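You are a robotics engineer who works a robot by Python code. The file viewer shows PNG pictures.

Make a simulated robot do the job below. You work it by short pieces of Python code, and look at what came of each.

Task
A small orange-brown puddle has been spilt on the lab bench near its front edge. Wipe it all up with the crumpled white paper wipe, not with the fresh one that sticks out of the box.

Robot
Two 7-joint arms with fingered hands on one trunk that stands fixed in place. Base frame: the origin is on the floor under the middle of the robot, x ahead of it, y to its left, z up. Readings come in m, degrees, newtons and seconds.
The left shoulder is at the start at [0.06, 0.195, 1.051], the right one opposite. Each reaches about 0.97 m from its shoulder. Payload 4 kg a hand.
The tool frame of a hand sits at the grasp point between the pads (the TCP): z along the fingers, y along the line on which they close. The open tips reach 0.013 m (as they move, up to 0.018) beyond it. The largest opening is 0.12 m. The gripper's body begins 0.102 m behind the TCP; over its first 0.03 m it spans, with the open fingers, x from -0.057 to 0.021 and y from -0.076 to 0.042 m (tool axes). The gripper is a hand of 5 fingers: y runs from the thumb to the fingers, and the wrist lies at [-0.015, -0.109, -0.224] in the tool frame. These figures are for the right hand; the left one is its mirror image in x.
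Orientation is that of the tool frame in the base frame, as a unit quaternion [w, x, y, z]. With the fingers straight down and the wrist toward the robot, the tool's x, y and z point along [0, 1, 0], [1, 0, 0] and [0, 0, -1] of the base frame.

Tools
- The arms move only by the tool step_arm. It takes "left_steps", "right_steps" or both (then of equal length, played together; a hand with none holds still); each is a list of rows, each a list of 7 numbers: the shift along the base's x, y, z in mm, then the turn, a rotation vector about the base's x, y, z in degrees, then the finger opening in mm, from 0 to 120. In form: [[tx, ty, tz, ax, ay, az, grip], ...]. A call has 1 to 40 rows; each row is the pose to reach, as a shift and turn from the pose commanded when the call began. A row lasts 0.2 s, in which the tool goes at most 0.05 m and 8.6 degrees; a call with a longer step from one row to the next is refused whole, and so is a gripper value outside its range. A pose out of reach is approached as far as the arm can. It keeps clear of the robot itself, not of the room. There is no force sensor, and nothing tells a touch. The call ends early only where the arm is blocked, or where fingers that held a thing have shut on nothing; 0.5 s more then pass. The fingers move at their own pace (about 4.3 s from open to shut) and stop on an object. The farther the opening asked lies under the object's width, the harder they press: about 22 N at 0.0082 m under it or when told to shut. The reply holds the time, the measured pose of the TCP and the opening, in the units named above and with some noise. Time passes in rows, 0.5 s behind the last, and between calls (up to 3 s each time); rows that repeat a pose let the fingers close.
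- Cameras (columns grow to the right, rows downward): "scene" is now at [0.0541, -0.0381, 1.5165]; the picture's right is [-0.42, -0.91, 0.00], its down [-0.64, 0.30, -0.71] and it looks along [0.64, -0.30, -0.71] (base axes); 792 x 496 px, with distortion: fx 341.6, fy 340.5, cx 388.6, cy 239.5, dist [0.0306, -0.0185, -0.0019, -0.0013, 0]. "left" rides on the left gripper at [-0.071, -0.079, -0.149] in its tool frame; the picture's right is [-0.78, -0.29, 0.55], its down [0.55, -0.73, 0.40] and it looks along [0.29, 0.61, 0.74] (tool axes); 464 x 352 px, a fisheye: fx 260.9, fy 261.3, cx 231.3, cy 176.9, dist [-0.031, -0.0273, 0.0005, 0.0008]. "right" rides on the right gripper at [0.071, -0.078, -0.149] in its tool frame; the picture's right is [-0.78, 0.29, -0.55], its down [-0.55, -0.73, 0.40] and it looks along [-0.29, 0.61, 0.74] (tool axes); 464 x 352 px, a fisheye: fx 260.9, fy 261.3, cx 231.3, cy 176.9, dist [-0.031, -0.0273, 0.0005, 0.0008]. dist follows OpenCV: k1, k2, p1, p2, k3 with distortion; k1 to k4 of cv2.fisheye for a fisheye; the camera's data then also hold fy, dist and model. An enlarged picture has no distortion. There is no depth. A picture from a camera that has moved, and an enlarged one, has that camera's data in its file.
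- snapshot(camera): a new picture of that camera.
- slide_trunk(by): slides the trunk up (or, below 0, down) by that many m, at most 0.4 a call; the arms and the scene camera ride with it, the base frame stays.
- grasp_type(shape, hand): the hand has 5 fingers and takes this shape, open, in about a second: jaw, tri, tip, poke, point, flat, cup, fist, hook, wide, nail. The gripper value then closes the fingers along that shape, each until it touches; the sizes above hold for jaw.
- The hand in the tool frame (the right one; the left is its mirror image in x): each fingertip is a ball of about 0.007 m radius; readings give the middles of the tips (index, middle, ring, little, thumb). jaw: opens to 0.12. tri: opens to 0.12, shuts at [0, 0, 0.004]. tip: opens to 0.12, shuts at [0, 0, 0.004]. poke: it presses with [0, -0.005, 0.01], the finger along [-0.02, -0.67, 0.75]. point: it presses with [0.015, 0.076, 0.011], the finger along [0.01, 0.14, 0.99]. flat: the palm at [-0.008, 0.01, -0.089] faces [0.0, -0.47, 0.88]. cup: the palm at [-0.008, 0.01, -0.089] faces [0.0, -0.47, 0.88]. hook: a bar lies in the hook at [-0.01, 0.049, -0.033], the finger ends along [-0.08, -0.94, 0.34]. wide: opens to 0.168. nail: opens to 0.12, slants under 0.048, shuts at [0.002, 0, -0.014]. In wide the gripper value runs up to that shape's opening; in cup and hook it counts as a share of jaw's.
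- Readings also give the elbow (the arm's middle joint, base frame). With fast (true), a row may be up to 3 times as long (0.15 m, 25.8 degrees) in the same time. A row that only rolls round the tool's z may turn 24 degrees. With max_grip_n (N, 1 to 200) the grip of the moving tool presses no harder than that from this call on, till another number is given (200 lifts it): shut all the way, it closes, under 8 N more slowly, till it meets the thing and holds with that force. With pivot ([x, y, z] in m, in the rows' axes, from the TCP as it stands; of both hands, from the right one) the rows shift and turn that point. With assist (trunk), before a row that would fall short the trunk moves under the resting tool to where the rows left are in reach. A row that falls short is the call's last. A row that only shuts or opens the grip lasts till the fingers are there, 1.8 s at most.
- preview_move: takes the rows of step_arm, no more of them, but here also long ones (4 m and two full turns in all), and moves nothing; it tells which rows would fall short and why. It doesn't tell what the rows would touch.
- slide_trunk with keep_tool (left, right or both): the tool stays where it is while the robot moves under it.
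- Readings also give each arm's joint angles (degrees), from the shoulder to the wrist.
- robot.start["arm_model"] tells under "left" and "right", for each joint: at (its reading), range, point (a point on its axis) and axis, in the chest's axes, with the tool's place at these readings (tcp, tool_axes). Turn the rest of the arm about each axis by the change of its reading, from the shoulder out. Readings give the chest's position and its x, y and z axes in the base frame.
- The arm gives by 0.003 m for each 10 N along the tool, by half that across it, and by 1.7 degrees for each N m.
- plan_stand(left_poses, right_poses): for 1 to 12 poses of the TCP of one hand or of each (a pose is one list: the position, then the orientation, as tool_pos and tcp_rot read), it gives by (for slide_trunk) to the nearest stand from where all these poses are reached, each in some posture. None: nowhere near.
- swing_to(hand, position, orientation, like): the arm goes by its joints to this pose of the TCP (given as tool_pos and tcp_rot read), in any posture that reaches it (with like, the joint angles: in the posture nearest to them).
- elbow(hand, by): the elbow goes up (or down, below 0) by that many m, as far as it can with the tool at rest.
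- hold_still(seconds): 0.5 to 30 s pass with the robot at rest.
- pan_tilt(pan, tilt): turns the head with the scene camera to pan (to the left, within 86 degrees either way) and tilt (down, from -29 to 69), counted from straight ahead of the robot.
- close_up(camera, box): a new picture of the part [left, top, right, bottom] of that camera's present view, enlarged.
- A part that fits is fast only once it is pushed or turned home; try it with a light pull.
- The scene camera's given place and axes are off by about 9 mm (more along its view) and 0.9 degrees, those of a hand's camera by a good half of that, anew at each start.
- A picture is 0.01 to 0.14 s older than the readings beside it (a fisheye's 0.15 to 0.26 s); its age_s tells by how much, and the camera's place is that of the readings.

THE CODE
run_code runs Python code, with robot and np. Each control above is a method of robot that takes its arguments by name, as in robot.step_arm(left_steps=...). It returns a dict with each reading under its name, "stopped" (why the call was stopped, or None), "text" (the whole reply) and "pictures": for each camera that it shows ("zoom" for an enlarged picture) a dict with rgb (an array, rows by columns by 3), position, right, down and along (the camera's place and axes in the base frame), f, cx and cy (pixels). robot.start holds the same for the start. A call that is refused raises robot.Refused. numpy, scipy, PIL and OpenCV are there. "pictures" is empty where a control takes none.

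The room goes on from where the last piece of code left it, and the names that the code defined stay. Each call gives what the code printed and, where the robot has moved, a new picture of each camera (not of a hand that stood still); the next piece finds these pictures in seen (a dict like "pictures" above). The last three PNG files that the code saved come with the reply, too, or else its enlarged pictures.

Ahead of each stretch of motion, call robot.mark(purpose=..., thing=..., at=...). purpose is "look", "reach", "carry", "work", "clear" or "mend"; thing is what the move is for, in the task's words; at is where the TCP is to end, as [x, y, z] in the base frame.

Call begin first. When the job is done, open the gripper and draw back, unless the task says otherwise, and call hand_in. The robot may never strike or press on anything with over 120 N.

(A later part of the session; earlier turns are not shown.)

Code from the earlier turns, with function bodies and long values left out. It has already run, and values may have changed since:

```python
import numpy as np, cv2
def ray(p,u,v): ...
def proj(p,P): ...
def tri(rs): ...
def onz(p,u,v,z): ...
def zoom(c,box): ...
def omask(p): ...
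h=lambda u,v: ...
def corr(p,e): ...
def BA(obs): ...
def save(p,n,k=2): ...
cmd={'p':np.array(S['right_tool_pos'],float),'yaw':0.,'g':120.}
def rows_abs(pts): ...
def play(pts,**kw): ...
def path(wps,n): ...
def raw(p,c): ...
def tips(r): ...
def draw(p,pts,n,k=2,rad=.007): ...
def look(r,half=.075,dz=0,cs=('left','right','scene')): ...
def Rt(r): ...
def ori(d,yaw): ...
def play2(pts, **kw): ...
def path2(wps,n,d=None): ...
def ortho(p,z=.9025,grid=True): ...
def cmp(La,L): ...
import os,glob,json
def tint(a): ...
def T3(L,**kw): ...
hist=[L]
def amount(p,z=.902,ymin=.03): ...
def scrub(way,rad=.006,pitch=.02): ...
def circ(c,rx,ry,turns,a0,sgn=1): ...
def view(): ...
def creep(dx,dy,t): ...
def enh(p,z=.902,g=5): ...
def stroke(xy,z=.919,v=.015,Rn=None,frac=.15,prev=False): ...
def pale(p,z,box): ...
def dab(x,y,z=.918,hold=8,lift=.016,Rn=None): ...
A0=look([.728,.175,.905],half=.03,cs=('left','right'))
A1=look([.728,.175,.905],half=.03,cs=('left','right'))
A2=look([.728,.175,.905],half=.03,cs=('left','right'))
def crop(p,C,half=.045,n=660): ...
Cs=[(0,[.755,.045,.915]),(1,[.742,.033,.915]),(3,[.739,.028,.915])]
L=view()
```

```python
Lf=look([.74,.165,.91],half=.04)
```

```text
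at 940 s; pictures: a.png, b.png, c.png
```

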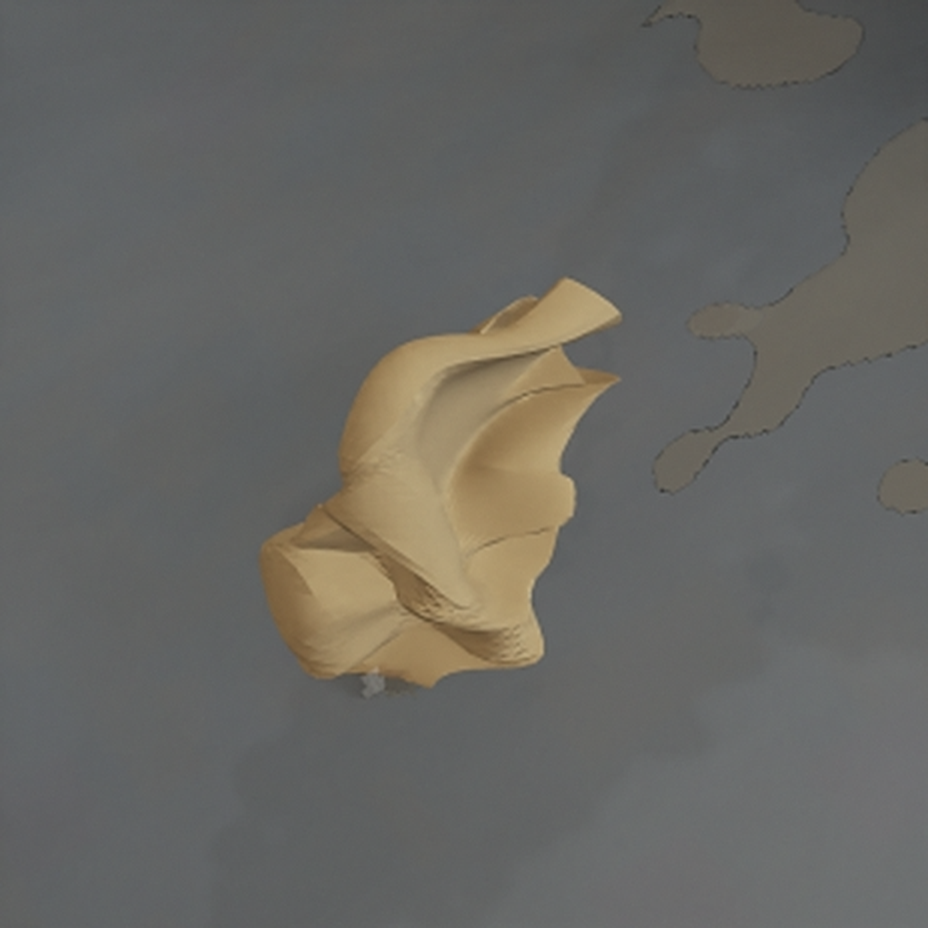

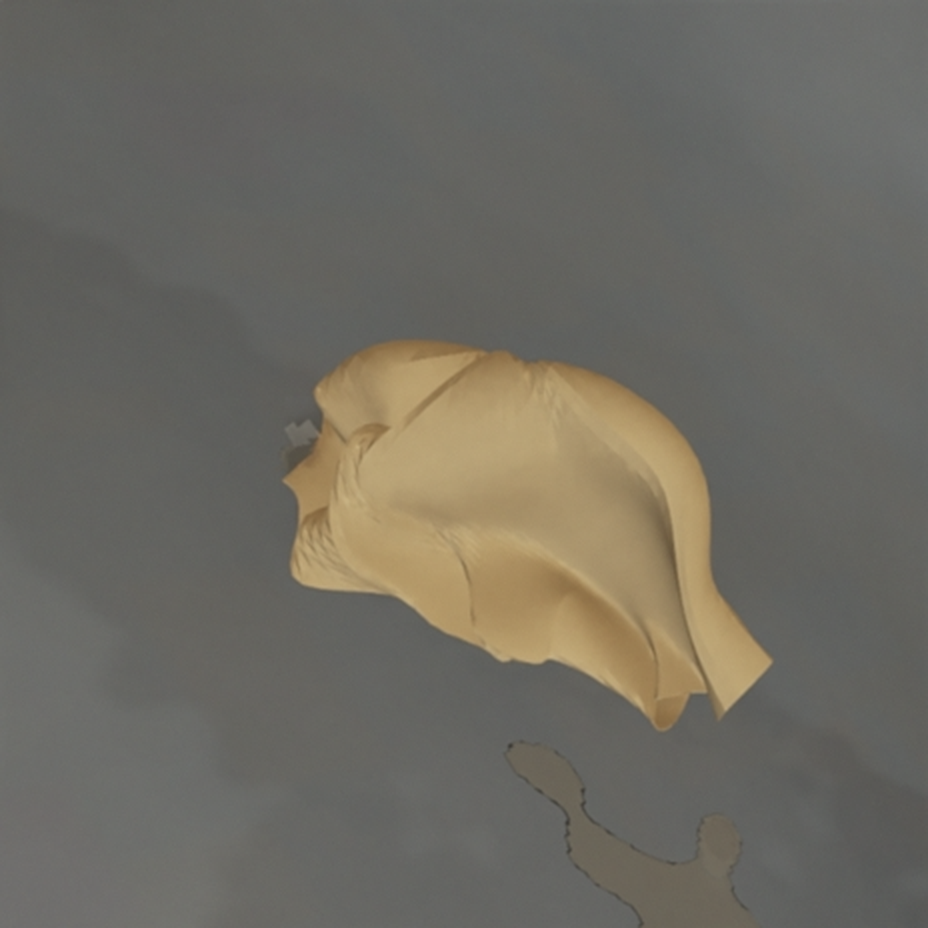

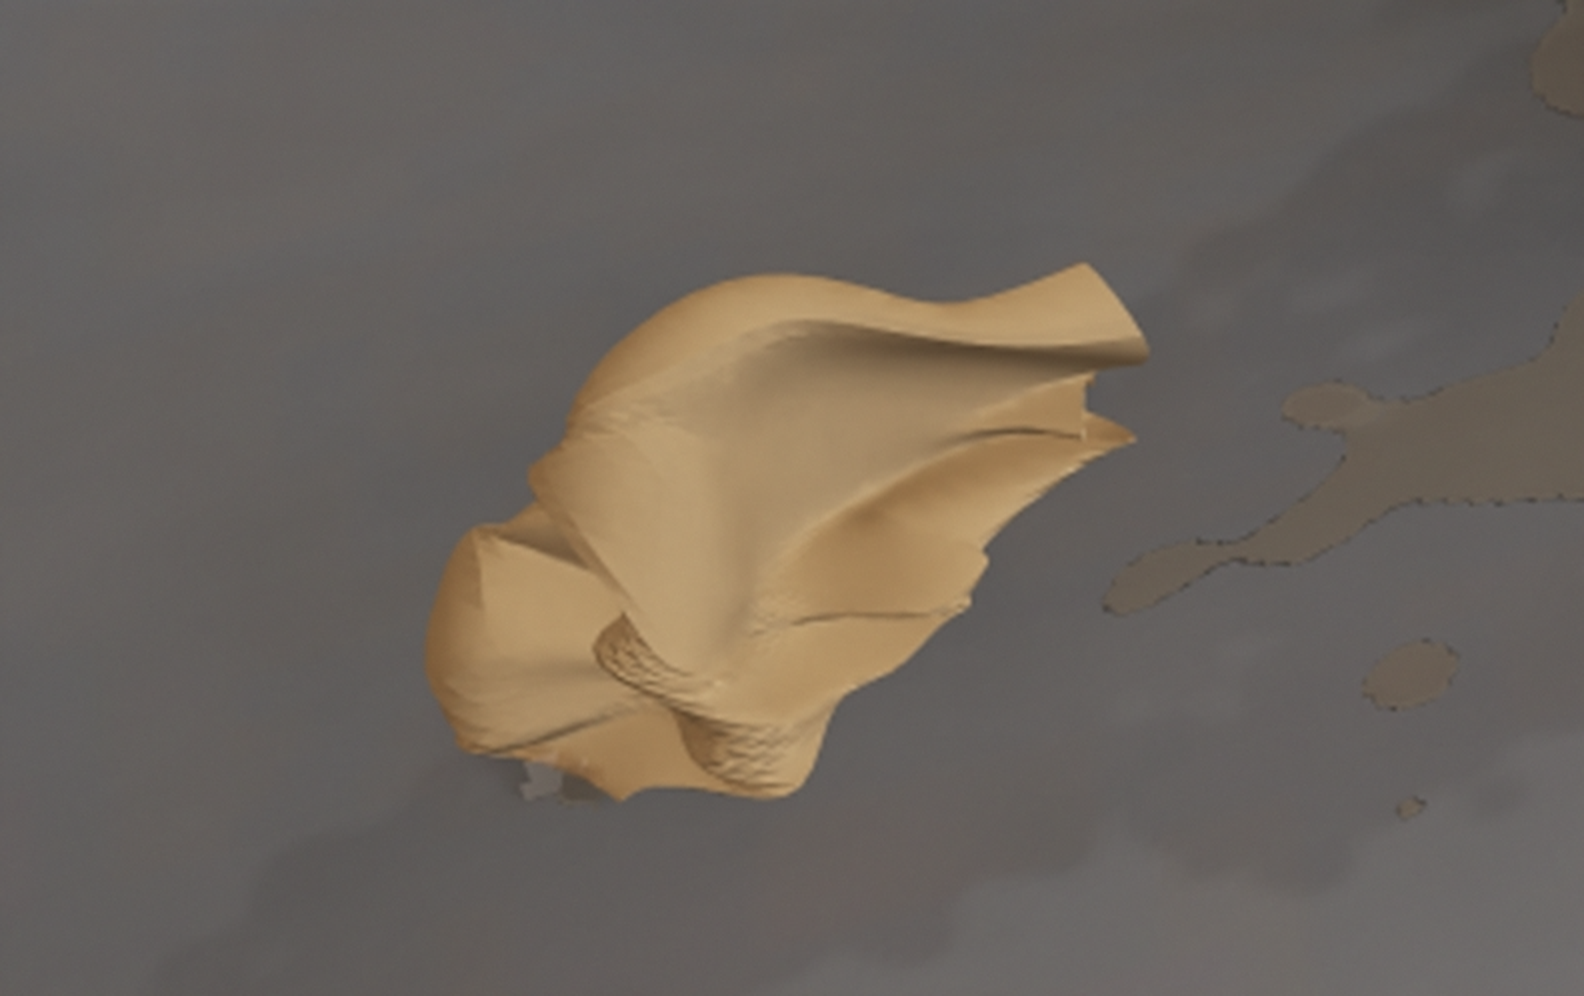

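```python
F={'tailA':((565,279),(772,661),(1087,264)),'tailB':((621,320),(720,718),(1148,357)),'foot':((618,379),(662,728),(1135,439)),
'flap':((432,686),(284,481),(622,800)),'midfoot':((560,522),(500,657),(968,603)),'ridge':((325,505),(500,352),(533,470)),
'lobe':((268,543),None,(480,535)),'crease':((372,467),(535,380),(620,420)),'knob':((530,655),(298,575),(790,785)),'lobetip':((320,675),(318,392),(470,750)),'inner':((400,600),(385,428),(610,635)),'hollow':((468,552),(455,545),(785,622)),'glint':((373,685),(300,433),(540,778))}
for k,v in F.items():
    ob=[(Lf[c],q) for c,q in zip(('left','right','scene'),v) if q]
    A=np.zeros((3,3));b=np.zeros(3);Ds=[]
    for p,q in ob:
        d=np.array(p['along'])+(q[0]-p['cx'])/p['f']*np.array(p['right'])+(q[1]-p['cy'])/p['f']*np.array(p['down']);d/=np.linalg.norm(d)
        M=np.eye(3)-np.outer(d,d);A+=M;b+=M@np.array(p['position']);Ds.append((M,np.array(p['position'])))
    X=np.linalg.solve(A,b);print(k,X,[round(1000*np.linalg.norm(M@(X-o)),1) for M,o in Ds])
```

```text
tailA [0.6619 0.0818 0.9772] [np.float64(45.8), np.float64(44.2), np.float64(33.2)]
tailB [0.6621 0.0777 0.9595] [np.float64(45.0), np.float64(49.5), np.float64(34.4)]
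foot [0.662  0.0814 0.9459] [np.float64(46.8), np.float64(54.5), np.float64(34.0)]
flap [0.6872 0.1588 0.8524] [np.float64(49.9), np.float64(61.1), np.float64(12.5)]
midfoot [0.6704 0.1043 0.9075] [np.float64(49.2), np.float64(62.6), np.float64(25.8)]
ridge [0.6846 0.1446 0.9398] [np.float64(45.8), np.float64(59.0), np.float64(20.1)]
lobe [0.6889 0.1801 0.8858] [np.float64(18.9), np.float64(18.9)]
crease [0.6786 0.1326 0.9504] [np.float64(44.8), np.float64(55.7), np.float64(20.5)]
knob [0.6833 0.1371 0.8465] [np.float64(48.5), np.float64(58.6), np.float64(11.4)]
lobetip [0.6956 0.1746 0.8683] [np.float64(50.9), np.float64(64.0), np.float64(14.9)]
inner [0.685  0.1485 0.8978] [np.float64(47.6), np.float64(60.7), np.float64(17.2)]
hollow [0.6794 0.1257 0.9025] [np.float64(48.0), np.float64(63.1), np.float64(22.5)]
glint [0.6908 0.1675 0.8611] [np.float64(50.7), np.float64(63.0), np.float64(13.9)]
at 940 s; pictures: none, as the robot has not moved
```

```python
for k,v in F.items():
    ob=[(Lf[c],np.array(q)/2) for c,q in zip(('left','right','scene'),v) if q]
    rs=[]
    for p,q in ob:
        d=np.array(p['along'])+(q[0]-p['cx'])/p['f']*np.array(p['right'])+(q[1]-p['cy'])/p['f']*np.array(p['down']);rs.append((np.array(p['position']),d/np.linalg.norm(d)))
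    X,e=tri(rs);print(k,X,np.round(np.array(e)*1000,1))
```

```text
tailA [0.7511 0.1411 0.9163] [0.2 0.8 0.9]
tailB [0.7451 0.1388 0.911 ] [0.2 0.8 0.9]
foot [0.7426 0.1422 0.905 ] [0.4 0.8 0.9]
flap [0.7219 0.1802 0.9028] [0.3 0.8 1. ]
midfoot [0.733  0.1565 0.9014] [1.  0.8 1.2]
ridge [0.7386 0.1784 0.9223] [0.1 0.9 0.9]
lobe [0.7441 0.1861 0.9139] [0.1 0.1]
crease [0.7372 0.1715 0.926 ] [0.2 0.8 0.8]
knob [0.7178 0.1689 0.903 ] [0.1 0.9 0.8]
lobetip [0.7306 0.19   0.9038] [0.2 1.  1.2]
inner [0.7281 0.1772 0.9134] [0.5 0.7 0.9]
hollow [0.733  0.1677 0.9056] [0.1 0.7 0.7]
glint [0.7263 0.1856 0.9031] [0.4 0.9 1.1]
at 940 s; pictures: none, as the robot has not moved
```

```python
Ls=look([.738,.125,.903],half=.085)
save(np.hstack([enh(Ls['left'],.902,6),enh(Ls['scene'],.901,6)]),'a',1)
save(Ls['scene'],'b',1.5) if False else None
```

```text
at 940 s; pictures: b.png, c.png, a.png
```

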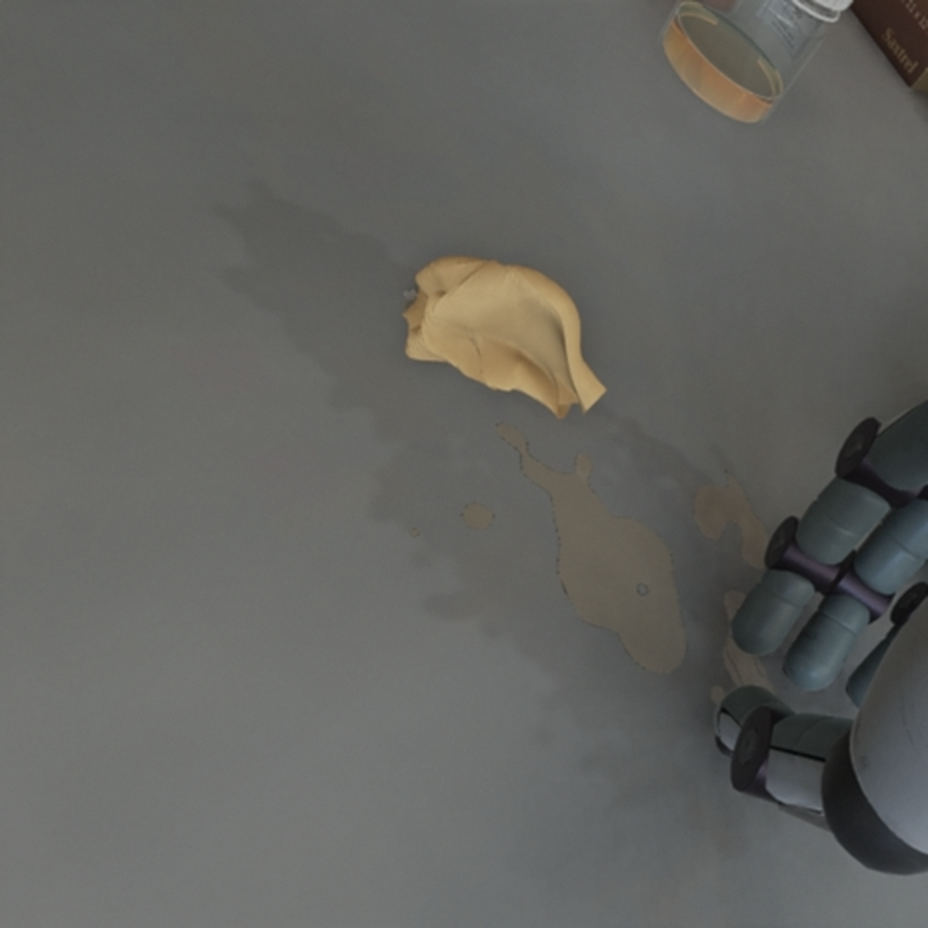

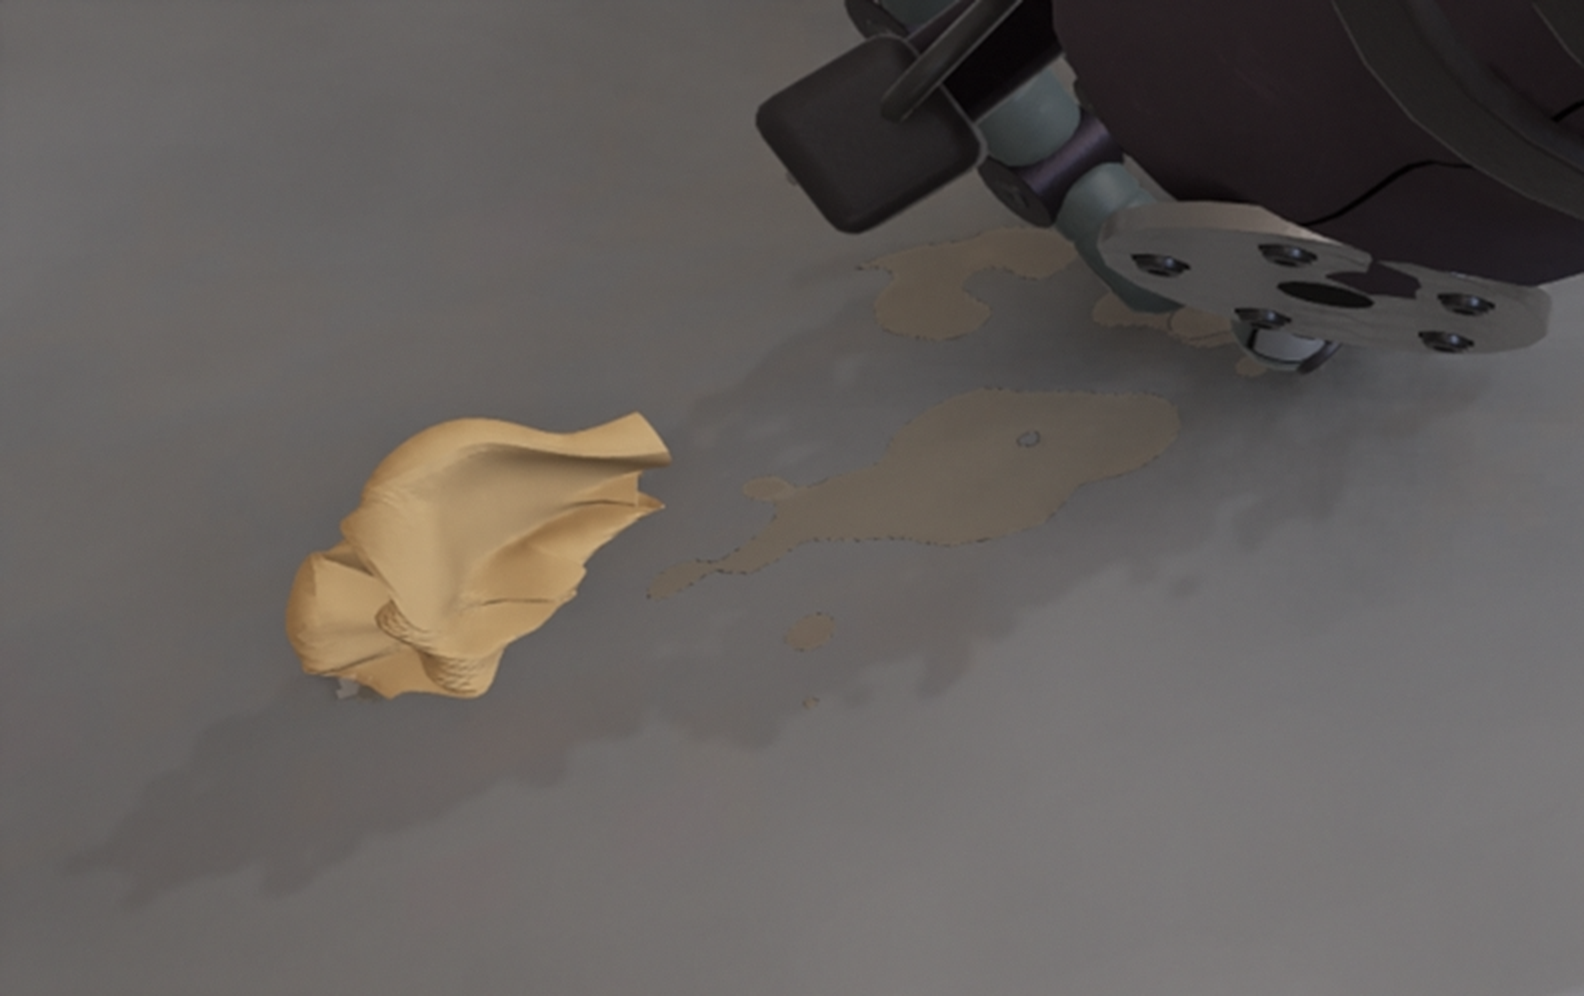

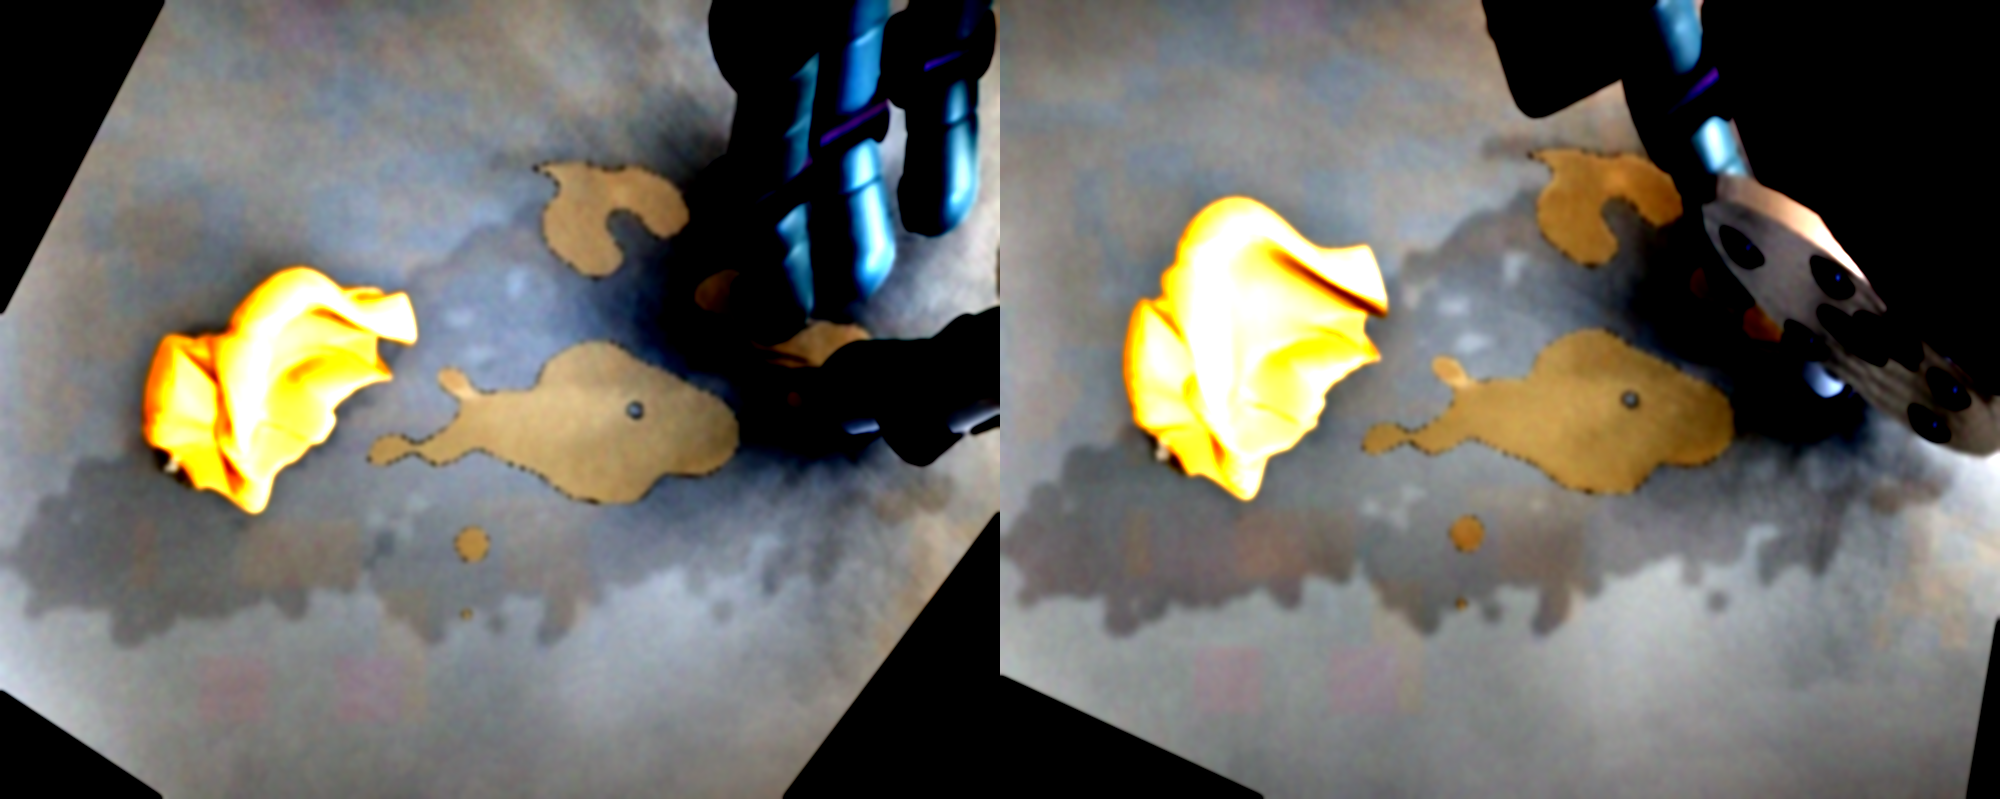

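```python
Rn=ori((-.08,-.05,.995),30);rv=(Rn*cmd['R'].inv()).as_rotvec(degrees=True)
robot.mark(purpose='mend',thing='crumpled white paper wipe',at=[.733,.1675,.921])
pts=path2([[.744,.095,.945,*(rv*.4),4],[.735,.155,.953,*rv,2],[.733,.1675,.942,*rv,2],[.733,.1675,.921,*rv,2]],24,d=[0,.045,.105,.13,.18])
r=play2(pts)
L=look([.738,.165,.908],half=.05,cs=('left','right'))
```

```text
stopped None t 945.3 cmd [0.733  0.1675 0.921 ] pos [0.731, 0.1655, 0.9209] roterr [-0.0407 -0.1299 -0.065 ] grip 0.004
[[0.0054, 0.0077, 0.005], [-0.0114, 0.0083, 0.0046], [-0.0279, 0.009, -0.0007], [-0.043, 0.0127, -0.0149], [0.0, -0.0094, 0.0039]] [-21.6, 58.8, 15.1, 71.9, -52.7, 27.5, 34.7] [0.3546, -0.1288, 1.24]
at 945 s; pictures: scene, right, a.png, b.png
```

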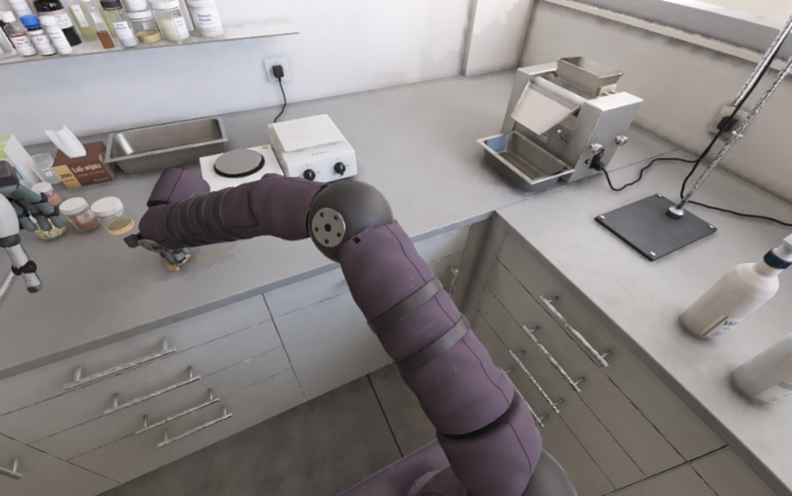

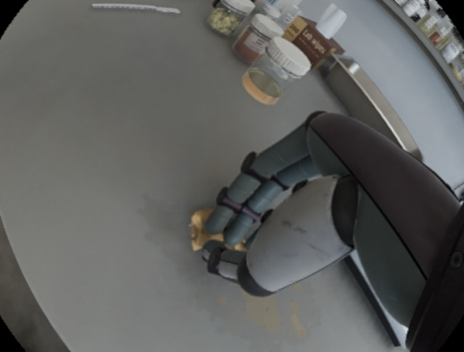

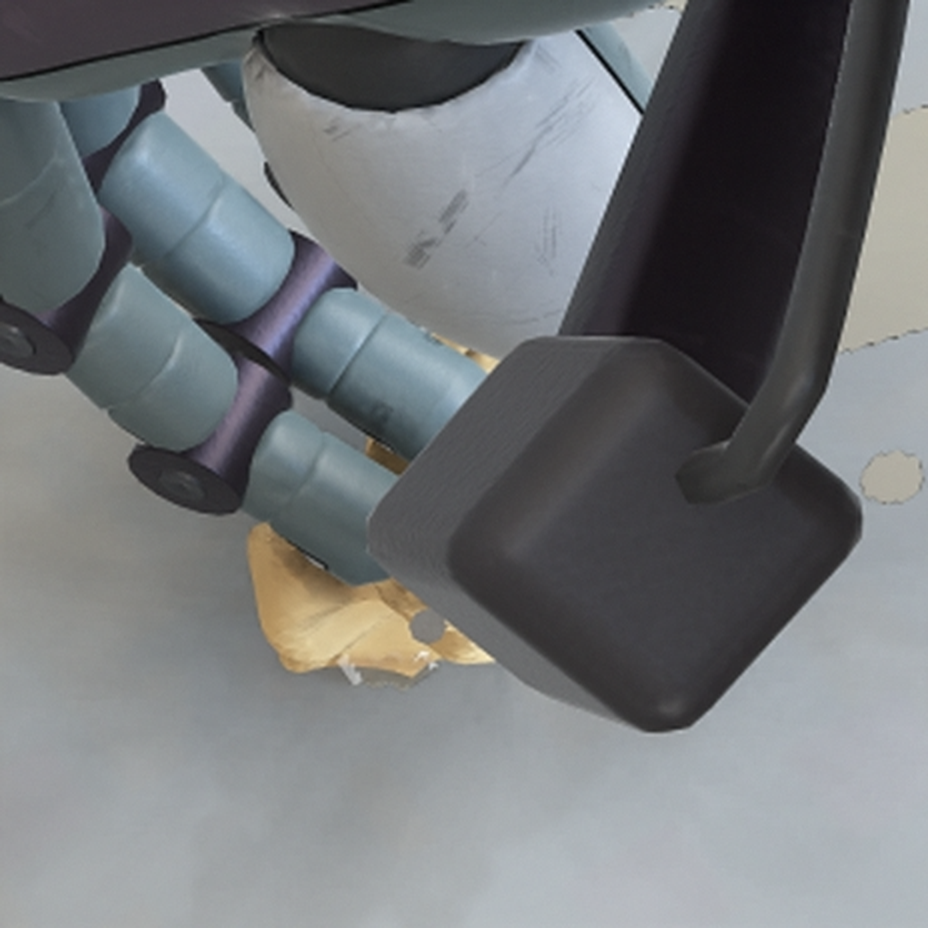

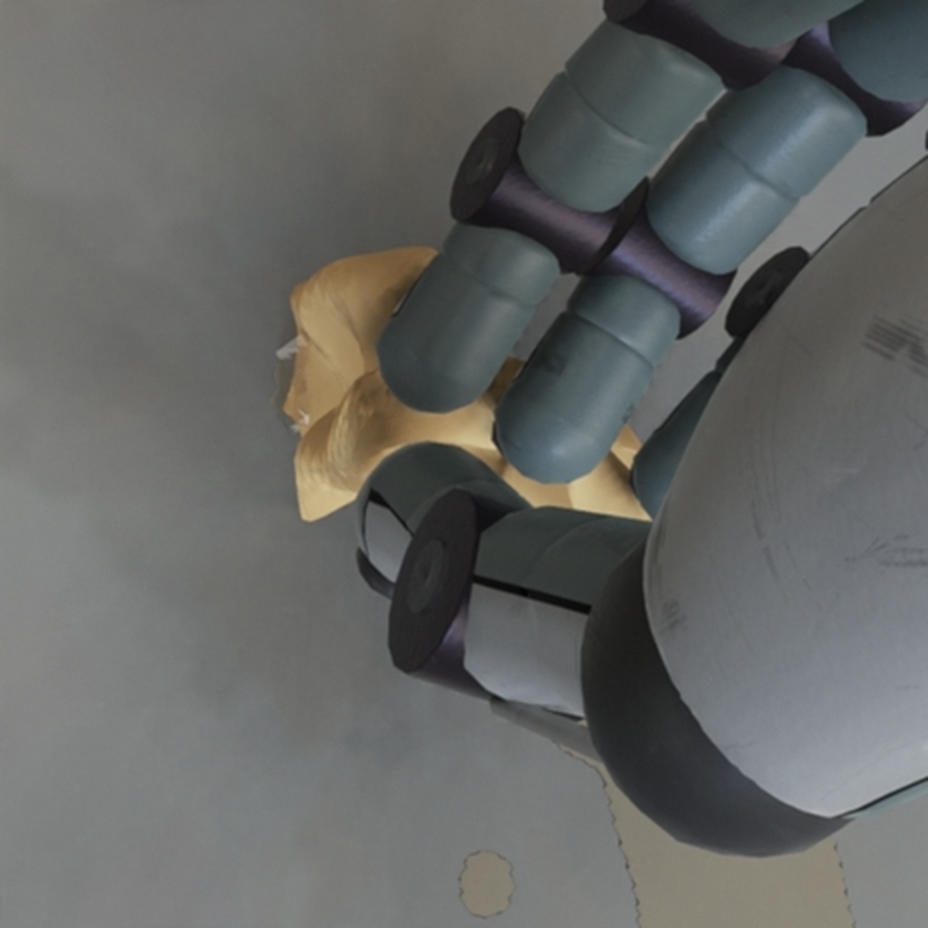

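```python
r=stroke([(0.733,0.162),(0.733,0.138)],z=.920,v=.004)
L=view()
```

```text
stopped None t 953.4 cmd [0.733 0.138 0.92 ] pos [0.7316, 0.1366, 0.9194] roterr [-0.0407 -0.1299 -0.065 ] grip 0.004
[[0.0054, 0.0077, 0.005], [-0.0114, 0.0083, 0.0046], [-0.0279, 0.009, -0.0007], [-0.043, 0.0127, -0.0149], [0.0, -0.0094, 0.0039]] [-19.2, 55.8, 14.6, 76.0, -52.1, 25.5, 33.3] [0.3505, -0.1464, 1.2481]
at 953 s; pictures: scene, right, a.png, b.png, c.png
```

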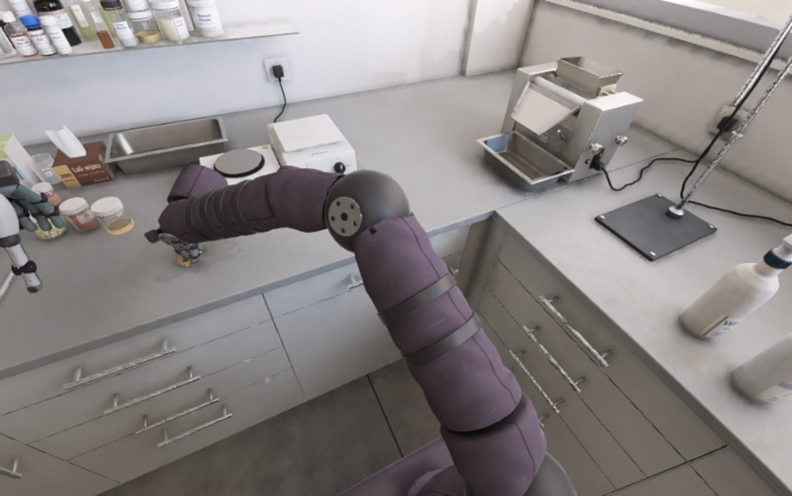

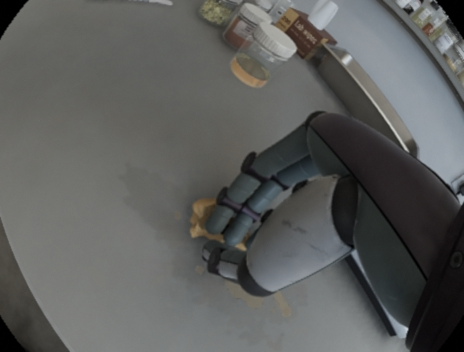

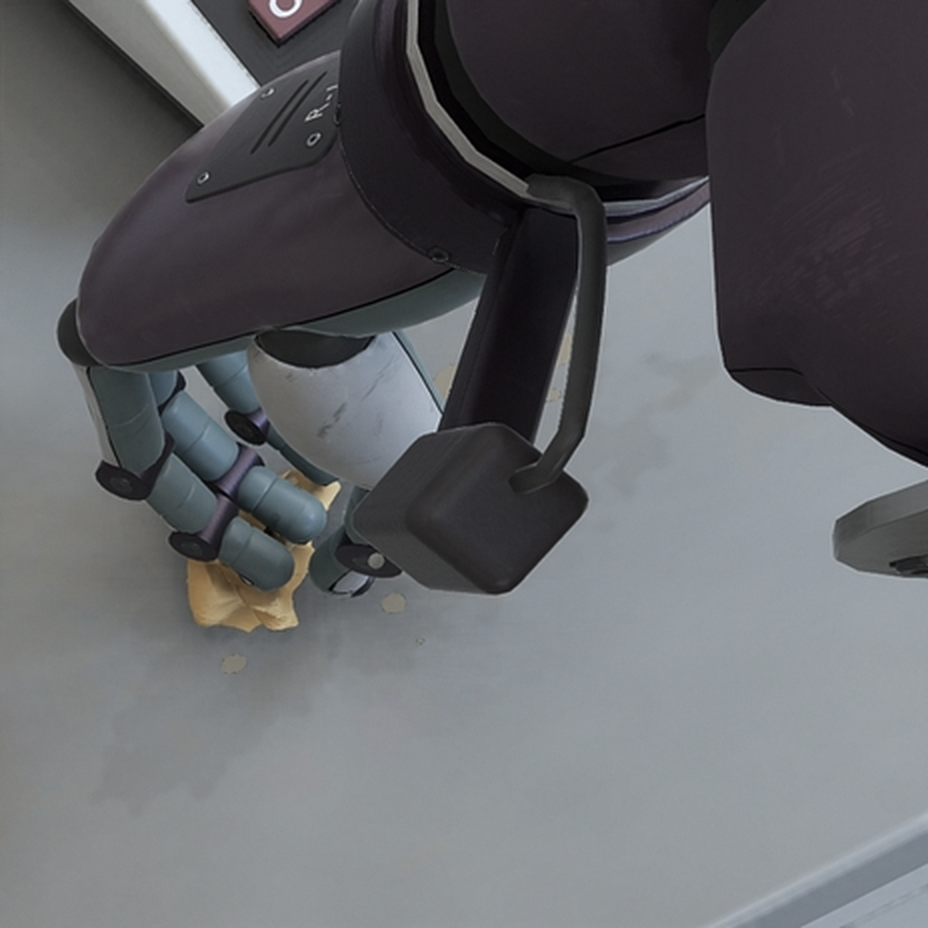

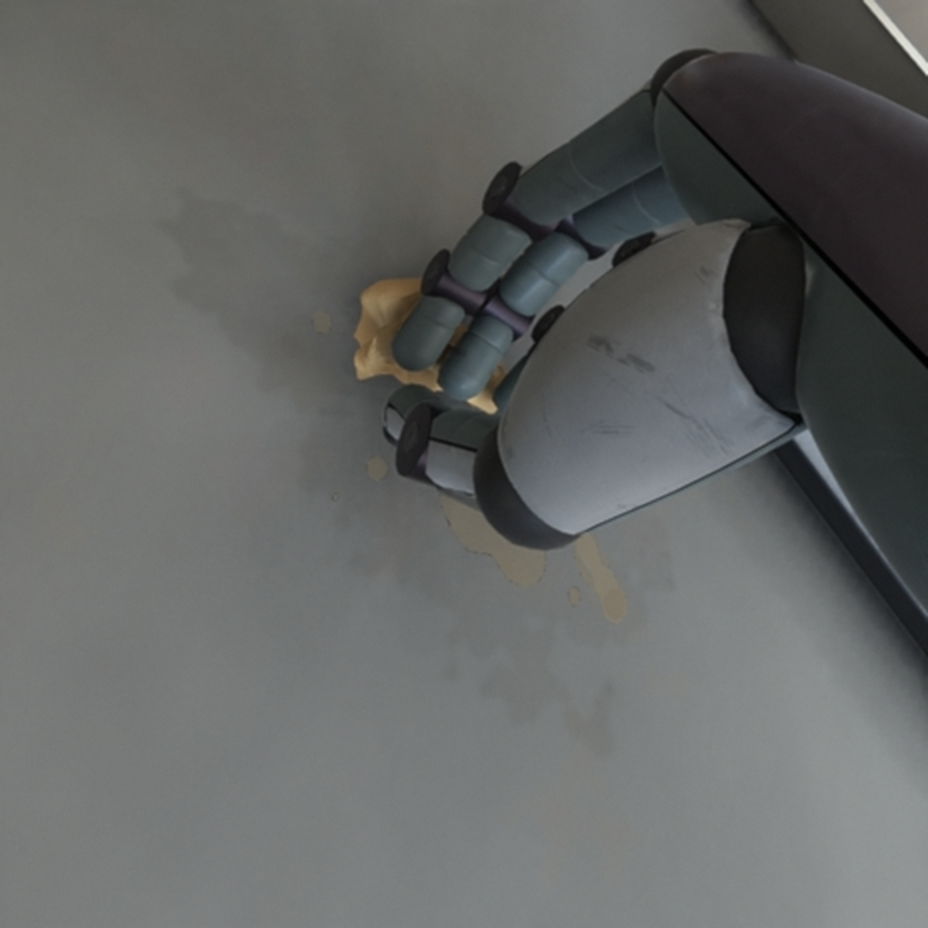

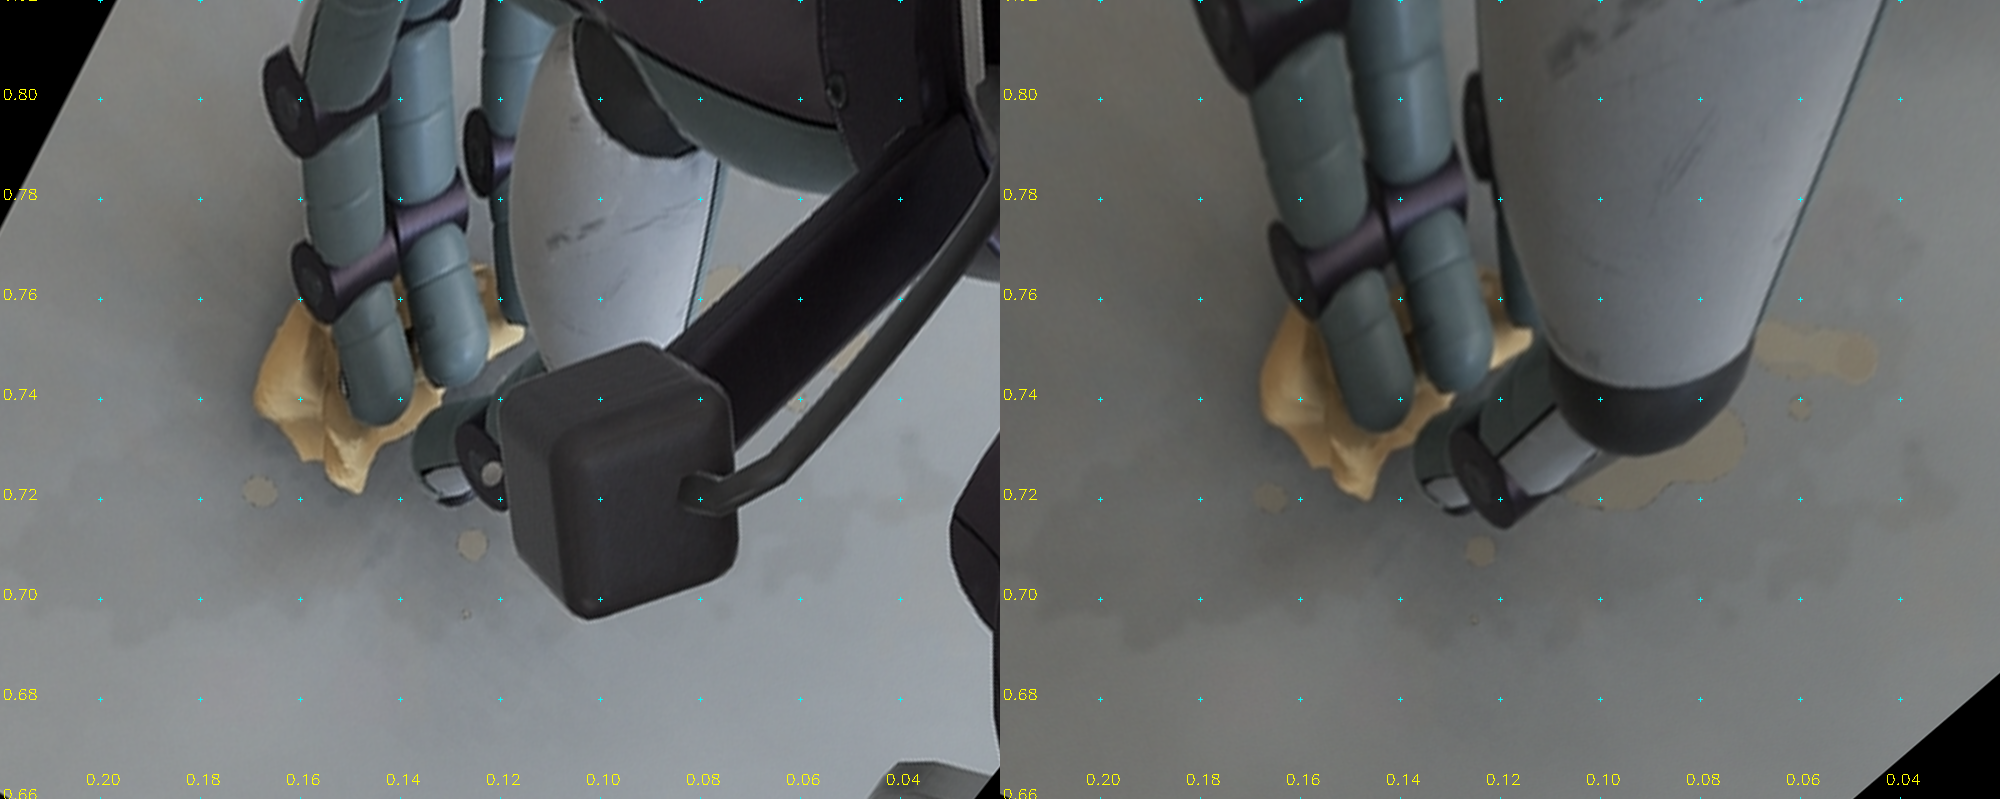

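```python
r=stroke([(0.7325,0.135),(0.726,0.118),(0.725,0.09)],z=.9187,v=.003)
L=view()
```

```text
stopped None t 959.2 cmd [0.7272 0.1228 0.9187] pos [0.7258, 0.1227, 0.9197] roterr [-0.0407 -0.1299 -0.065 ] grip 0.004
[[0.0054, 0.0077, 0.005], [-0.0114, 0.0083, 0.0046], [-0.0279, 0.009, -0.0007], [-0.043, 0.0127, -0.0149], [0.0, -0.0094, 0.0039]] [-18.8, 53.6, 13.3, 79.6, -52.0, 23.4, 33.7] [0.3453, -0.1567, 1.2558]
stopped None t 965.2 cmd [0.7253 0.106  0.9187] pos [0.725, 0.106, 0.9194] roterr [-0.0407 -0.1299 -0.065 ] grip 0.004
[[0.0054, 0.0077, 0.005], [-0.0114, 0.0083, 0.0046], [-0.0279, 0.009, -0.0007], [-0.043, 0.0127, -0.0149], [0.0, -0.0094, 0.0039]] [-17.3, 51.9, 13.4, 81.8, -51.5, 22.6, 32.6] [0.3444, -0.168, 1.2625]
stopped None t 970.7 cmd [0.725  0.09   0.9187] pos [0.7234, 0.0905, 0.918] roterr [-0.0407 -0.1299 -0.065 ] grip 0.004
[[0.0054, 0.0077, 0.005], [-0.0114, 0.0083, 0.0046], [-0.0279, 0.009, -0.0007], [-0.043, 0.0127, -0.0149], [0.0, -0.0094, 0.0039]] [-14.6, 50.5, 15.0, 84.1, -53.8, 22.1, 33.2] [0.3434, -0.1836, 1.2639]
at 971 s; pictures: scene, right, a.png, b.png, c.png
```

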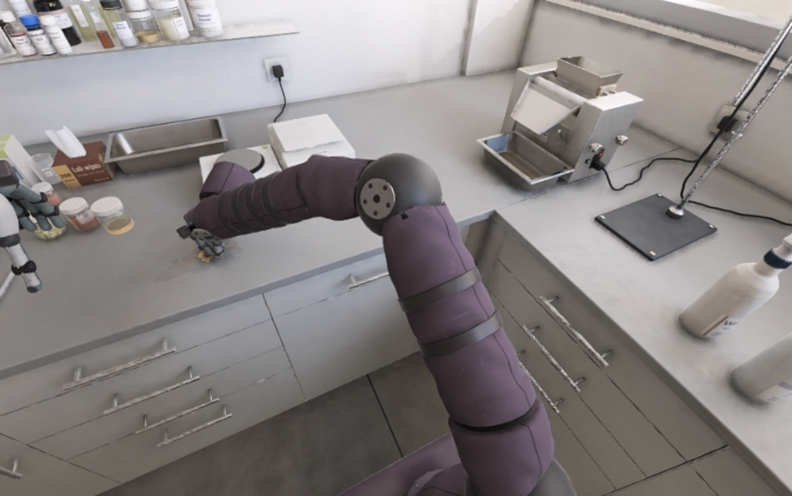

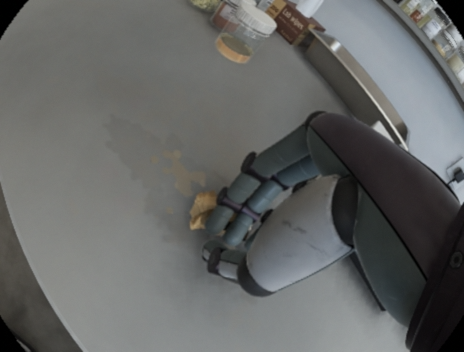

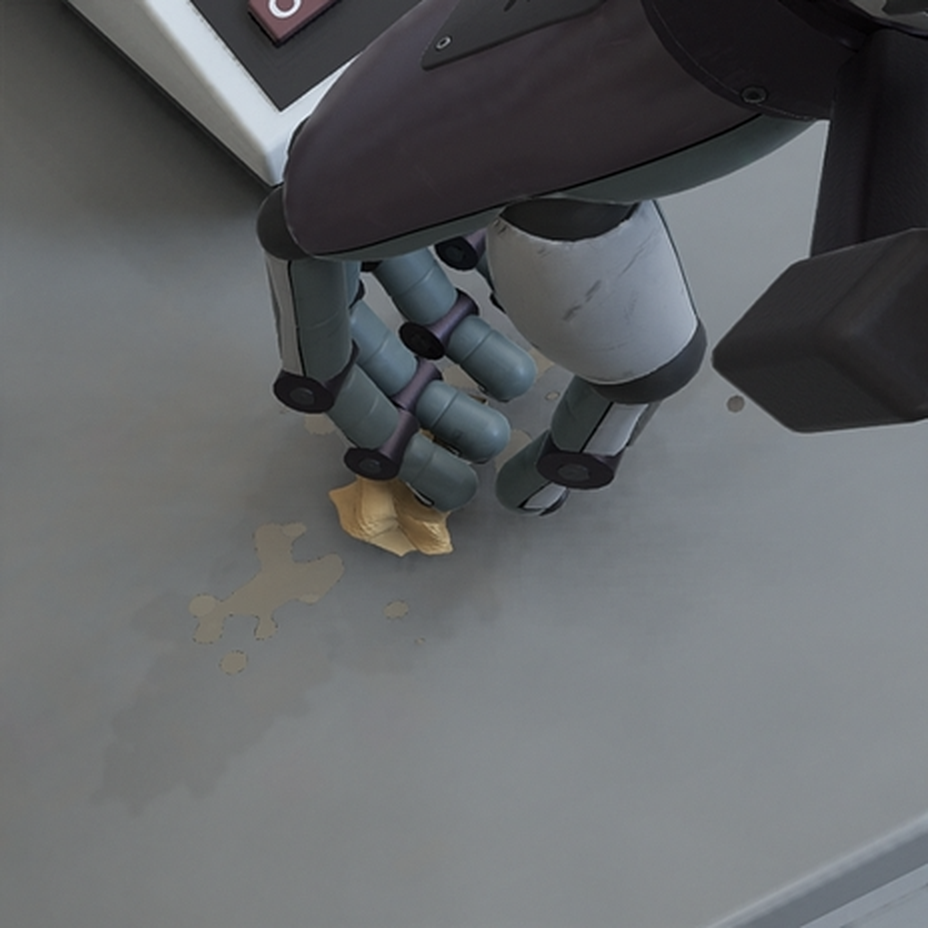

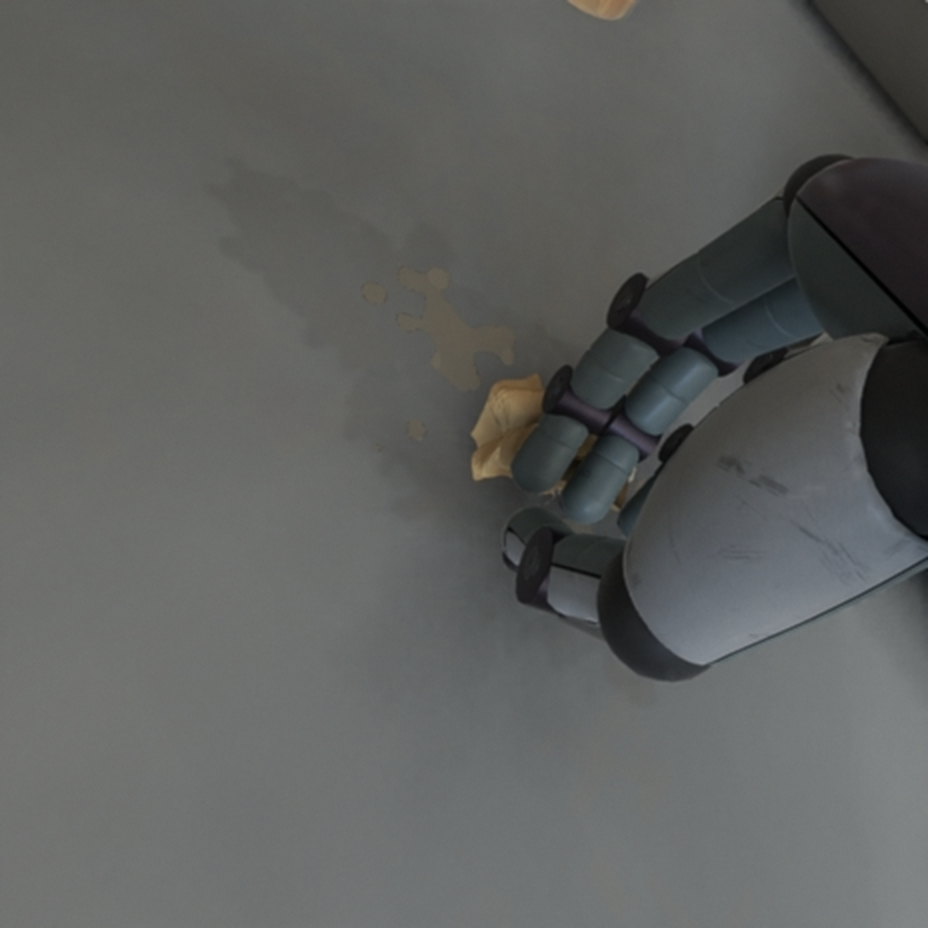

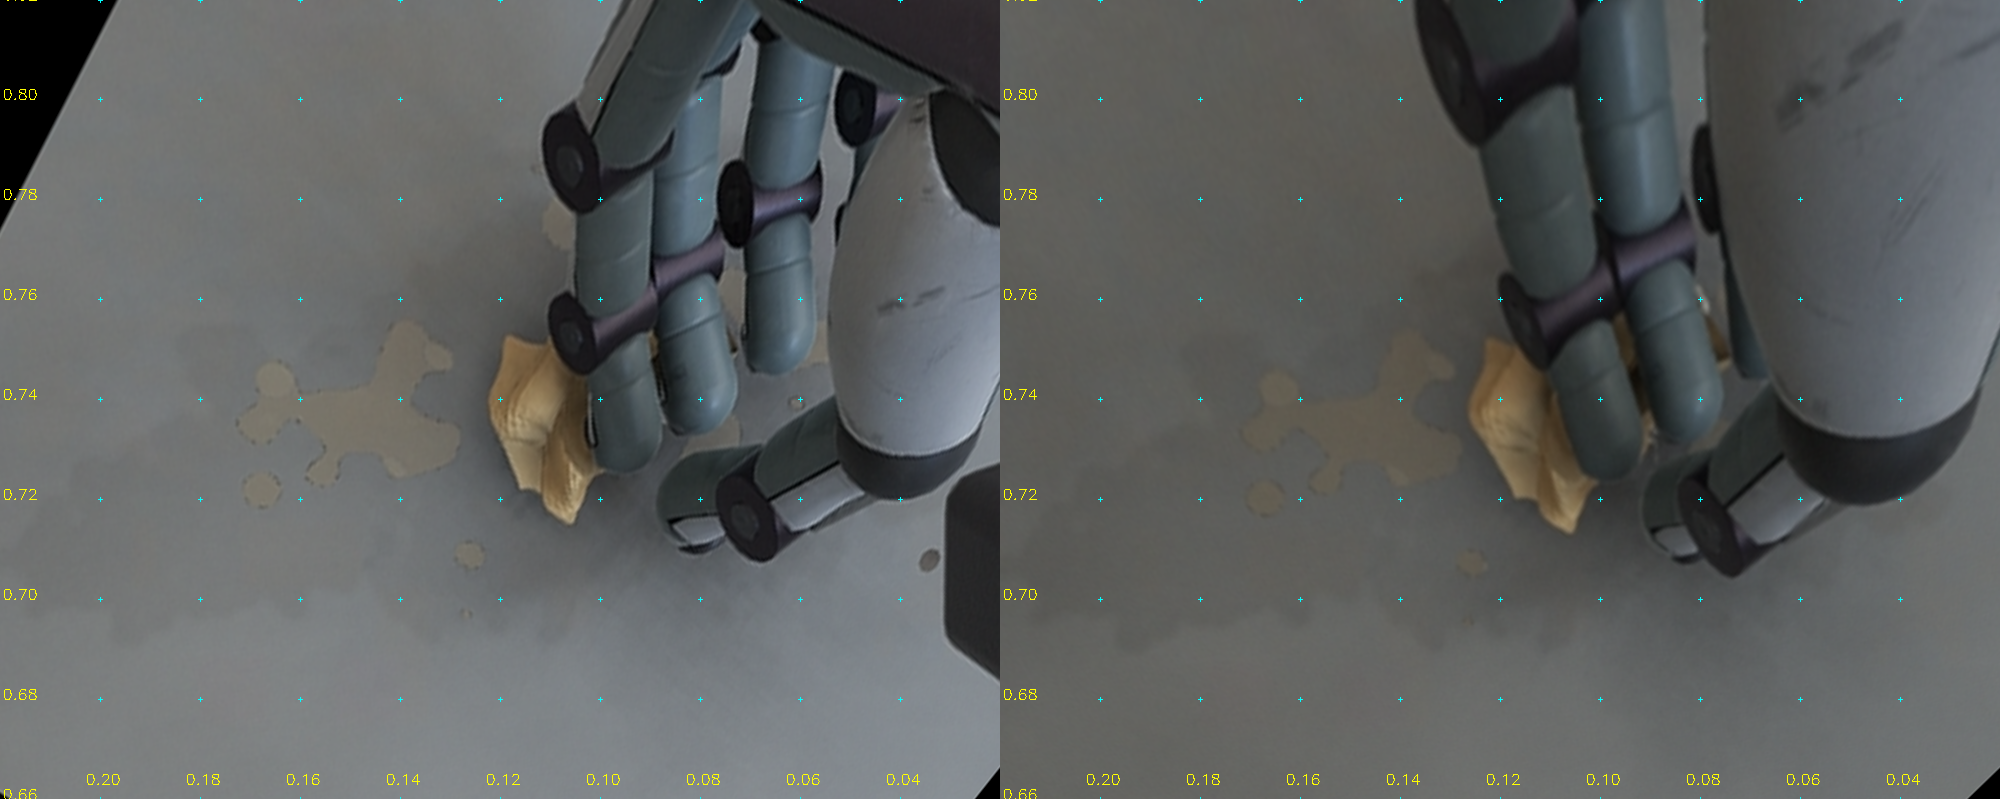

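```python
r=stroke([(0.725,0.072),(0.738,0.055),(0.742,0.030)],z=.9187,v=.003)
L=view();hist.append(L)
```

```text
stopped None t 978.5 cmd [0.7263 0.0682 0.9187] pos [0.7247, 0.0664, 0.9199] roterr [-0.0407 -0.1299 -0.065 ] grip 0.004
[[0.0054, 0.0077, 0.005], [-0.0114, 0.0083, 0.0046], [-0.0279, 0.009, -0.0007], [-0.043, 0.0127, -0.0149], [0.0, -0.0094, 0.0039]] [-12.1, 48.9, 15.9, 85.7, -52.8, 21.7, 30.8] [0.3412, -0.197, 1.2686]
stopped None t 986.0 cmd [0.739  0.0512 0.9187] pos [0.7381, 0.0498, 0.9181] roterr [-0.0407 -0.1299 -0.065 ] grip 0.004
[[0.0054, 0.0077, 0.005], [-0.0114, 0.0083, 0.0046], [-0.0279, 0.009, -0.0007], [-0.043, 0.0127, -0.0149], [0.0, -0.0094, 0.0039]] [-9.0, 49.7, 18.5, 83.3, -51.5, 23.4, 26.6] [0.3437, -0.2081, 1.2581]
stopped None t 993.3 cmd [0.742  0.03   0.9187] pos [0.7405, 0.0295, 0.9181] roterr [-0.0407 -0.1299 -0.065 ] grip 0.004
[[0.0054, 0.0077, 0.005], [-0.0114, 0.0083, 0.0046], [-0.0279, 0.009, -0.0007], [-0.043, 0.0127, -0.0149], [0.0, -0.0094, 0.0039]] [-6.5, 48.9, 19.8, 83.8, -50.6, 23.5, 23.9] [0.3469, -0.2222, 1.2596]
at 993 s; pictures: scene, right, a.png, b.png, c.png
```

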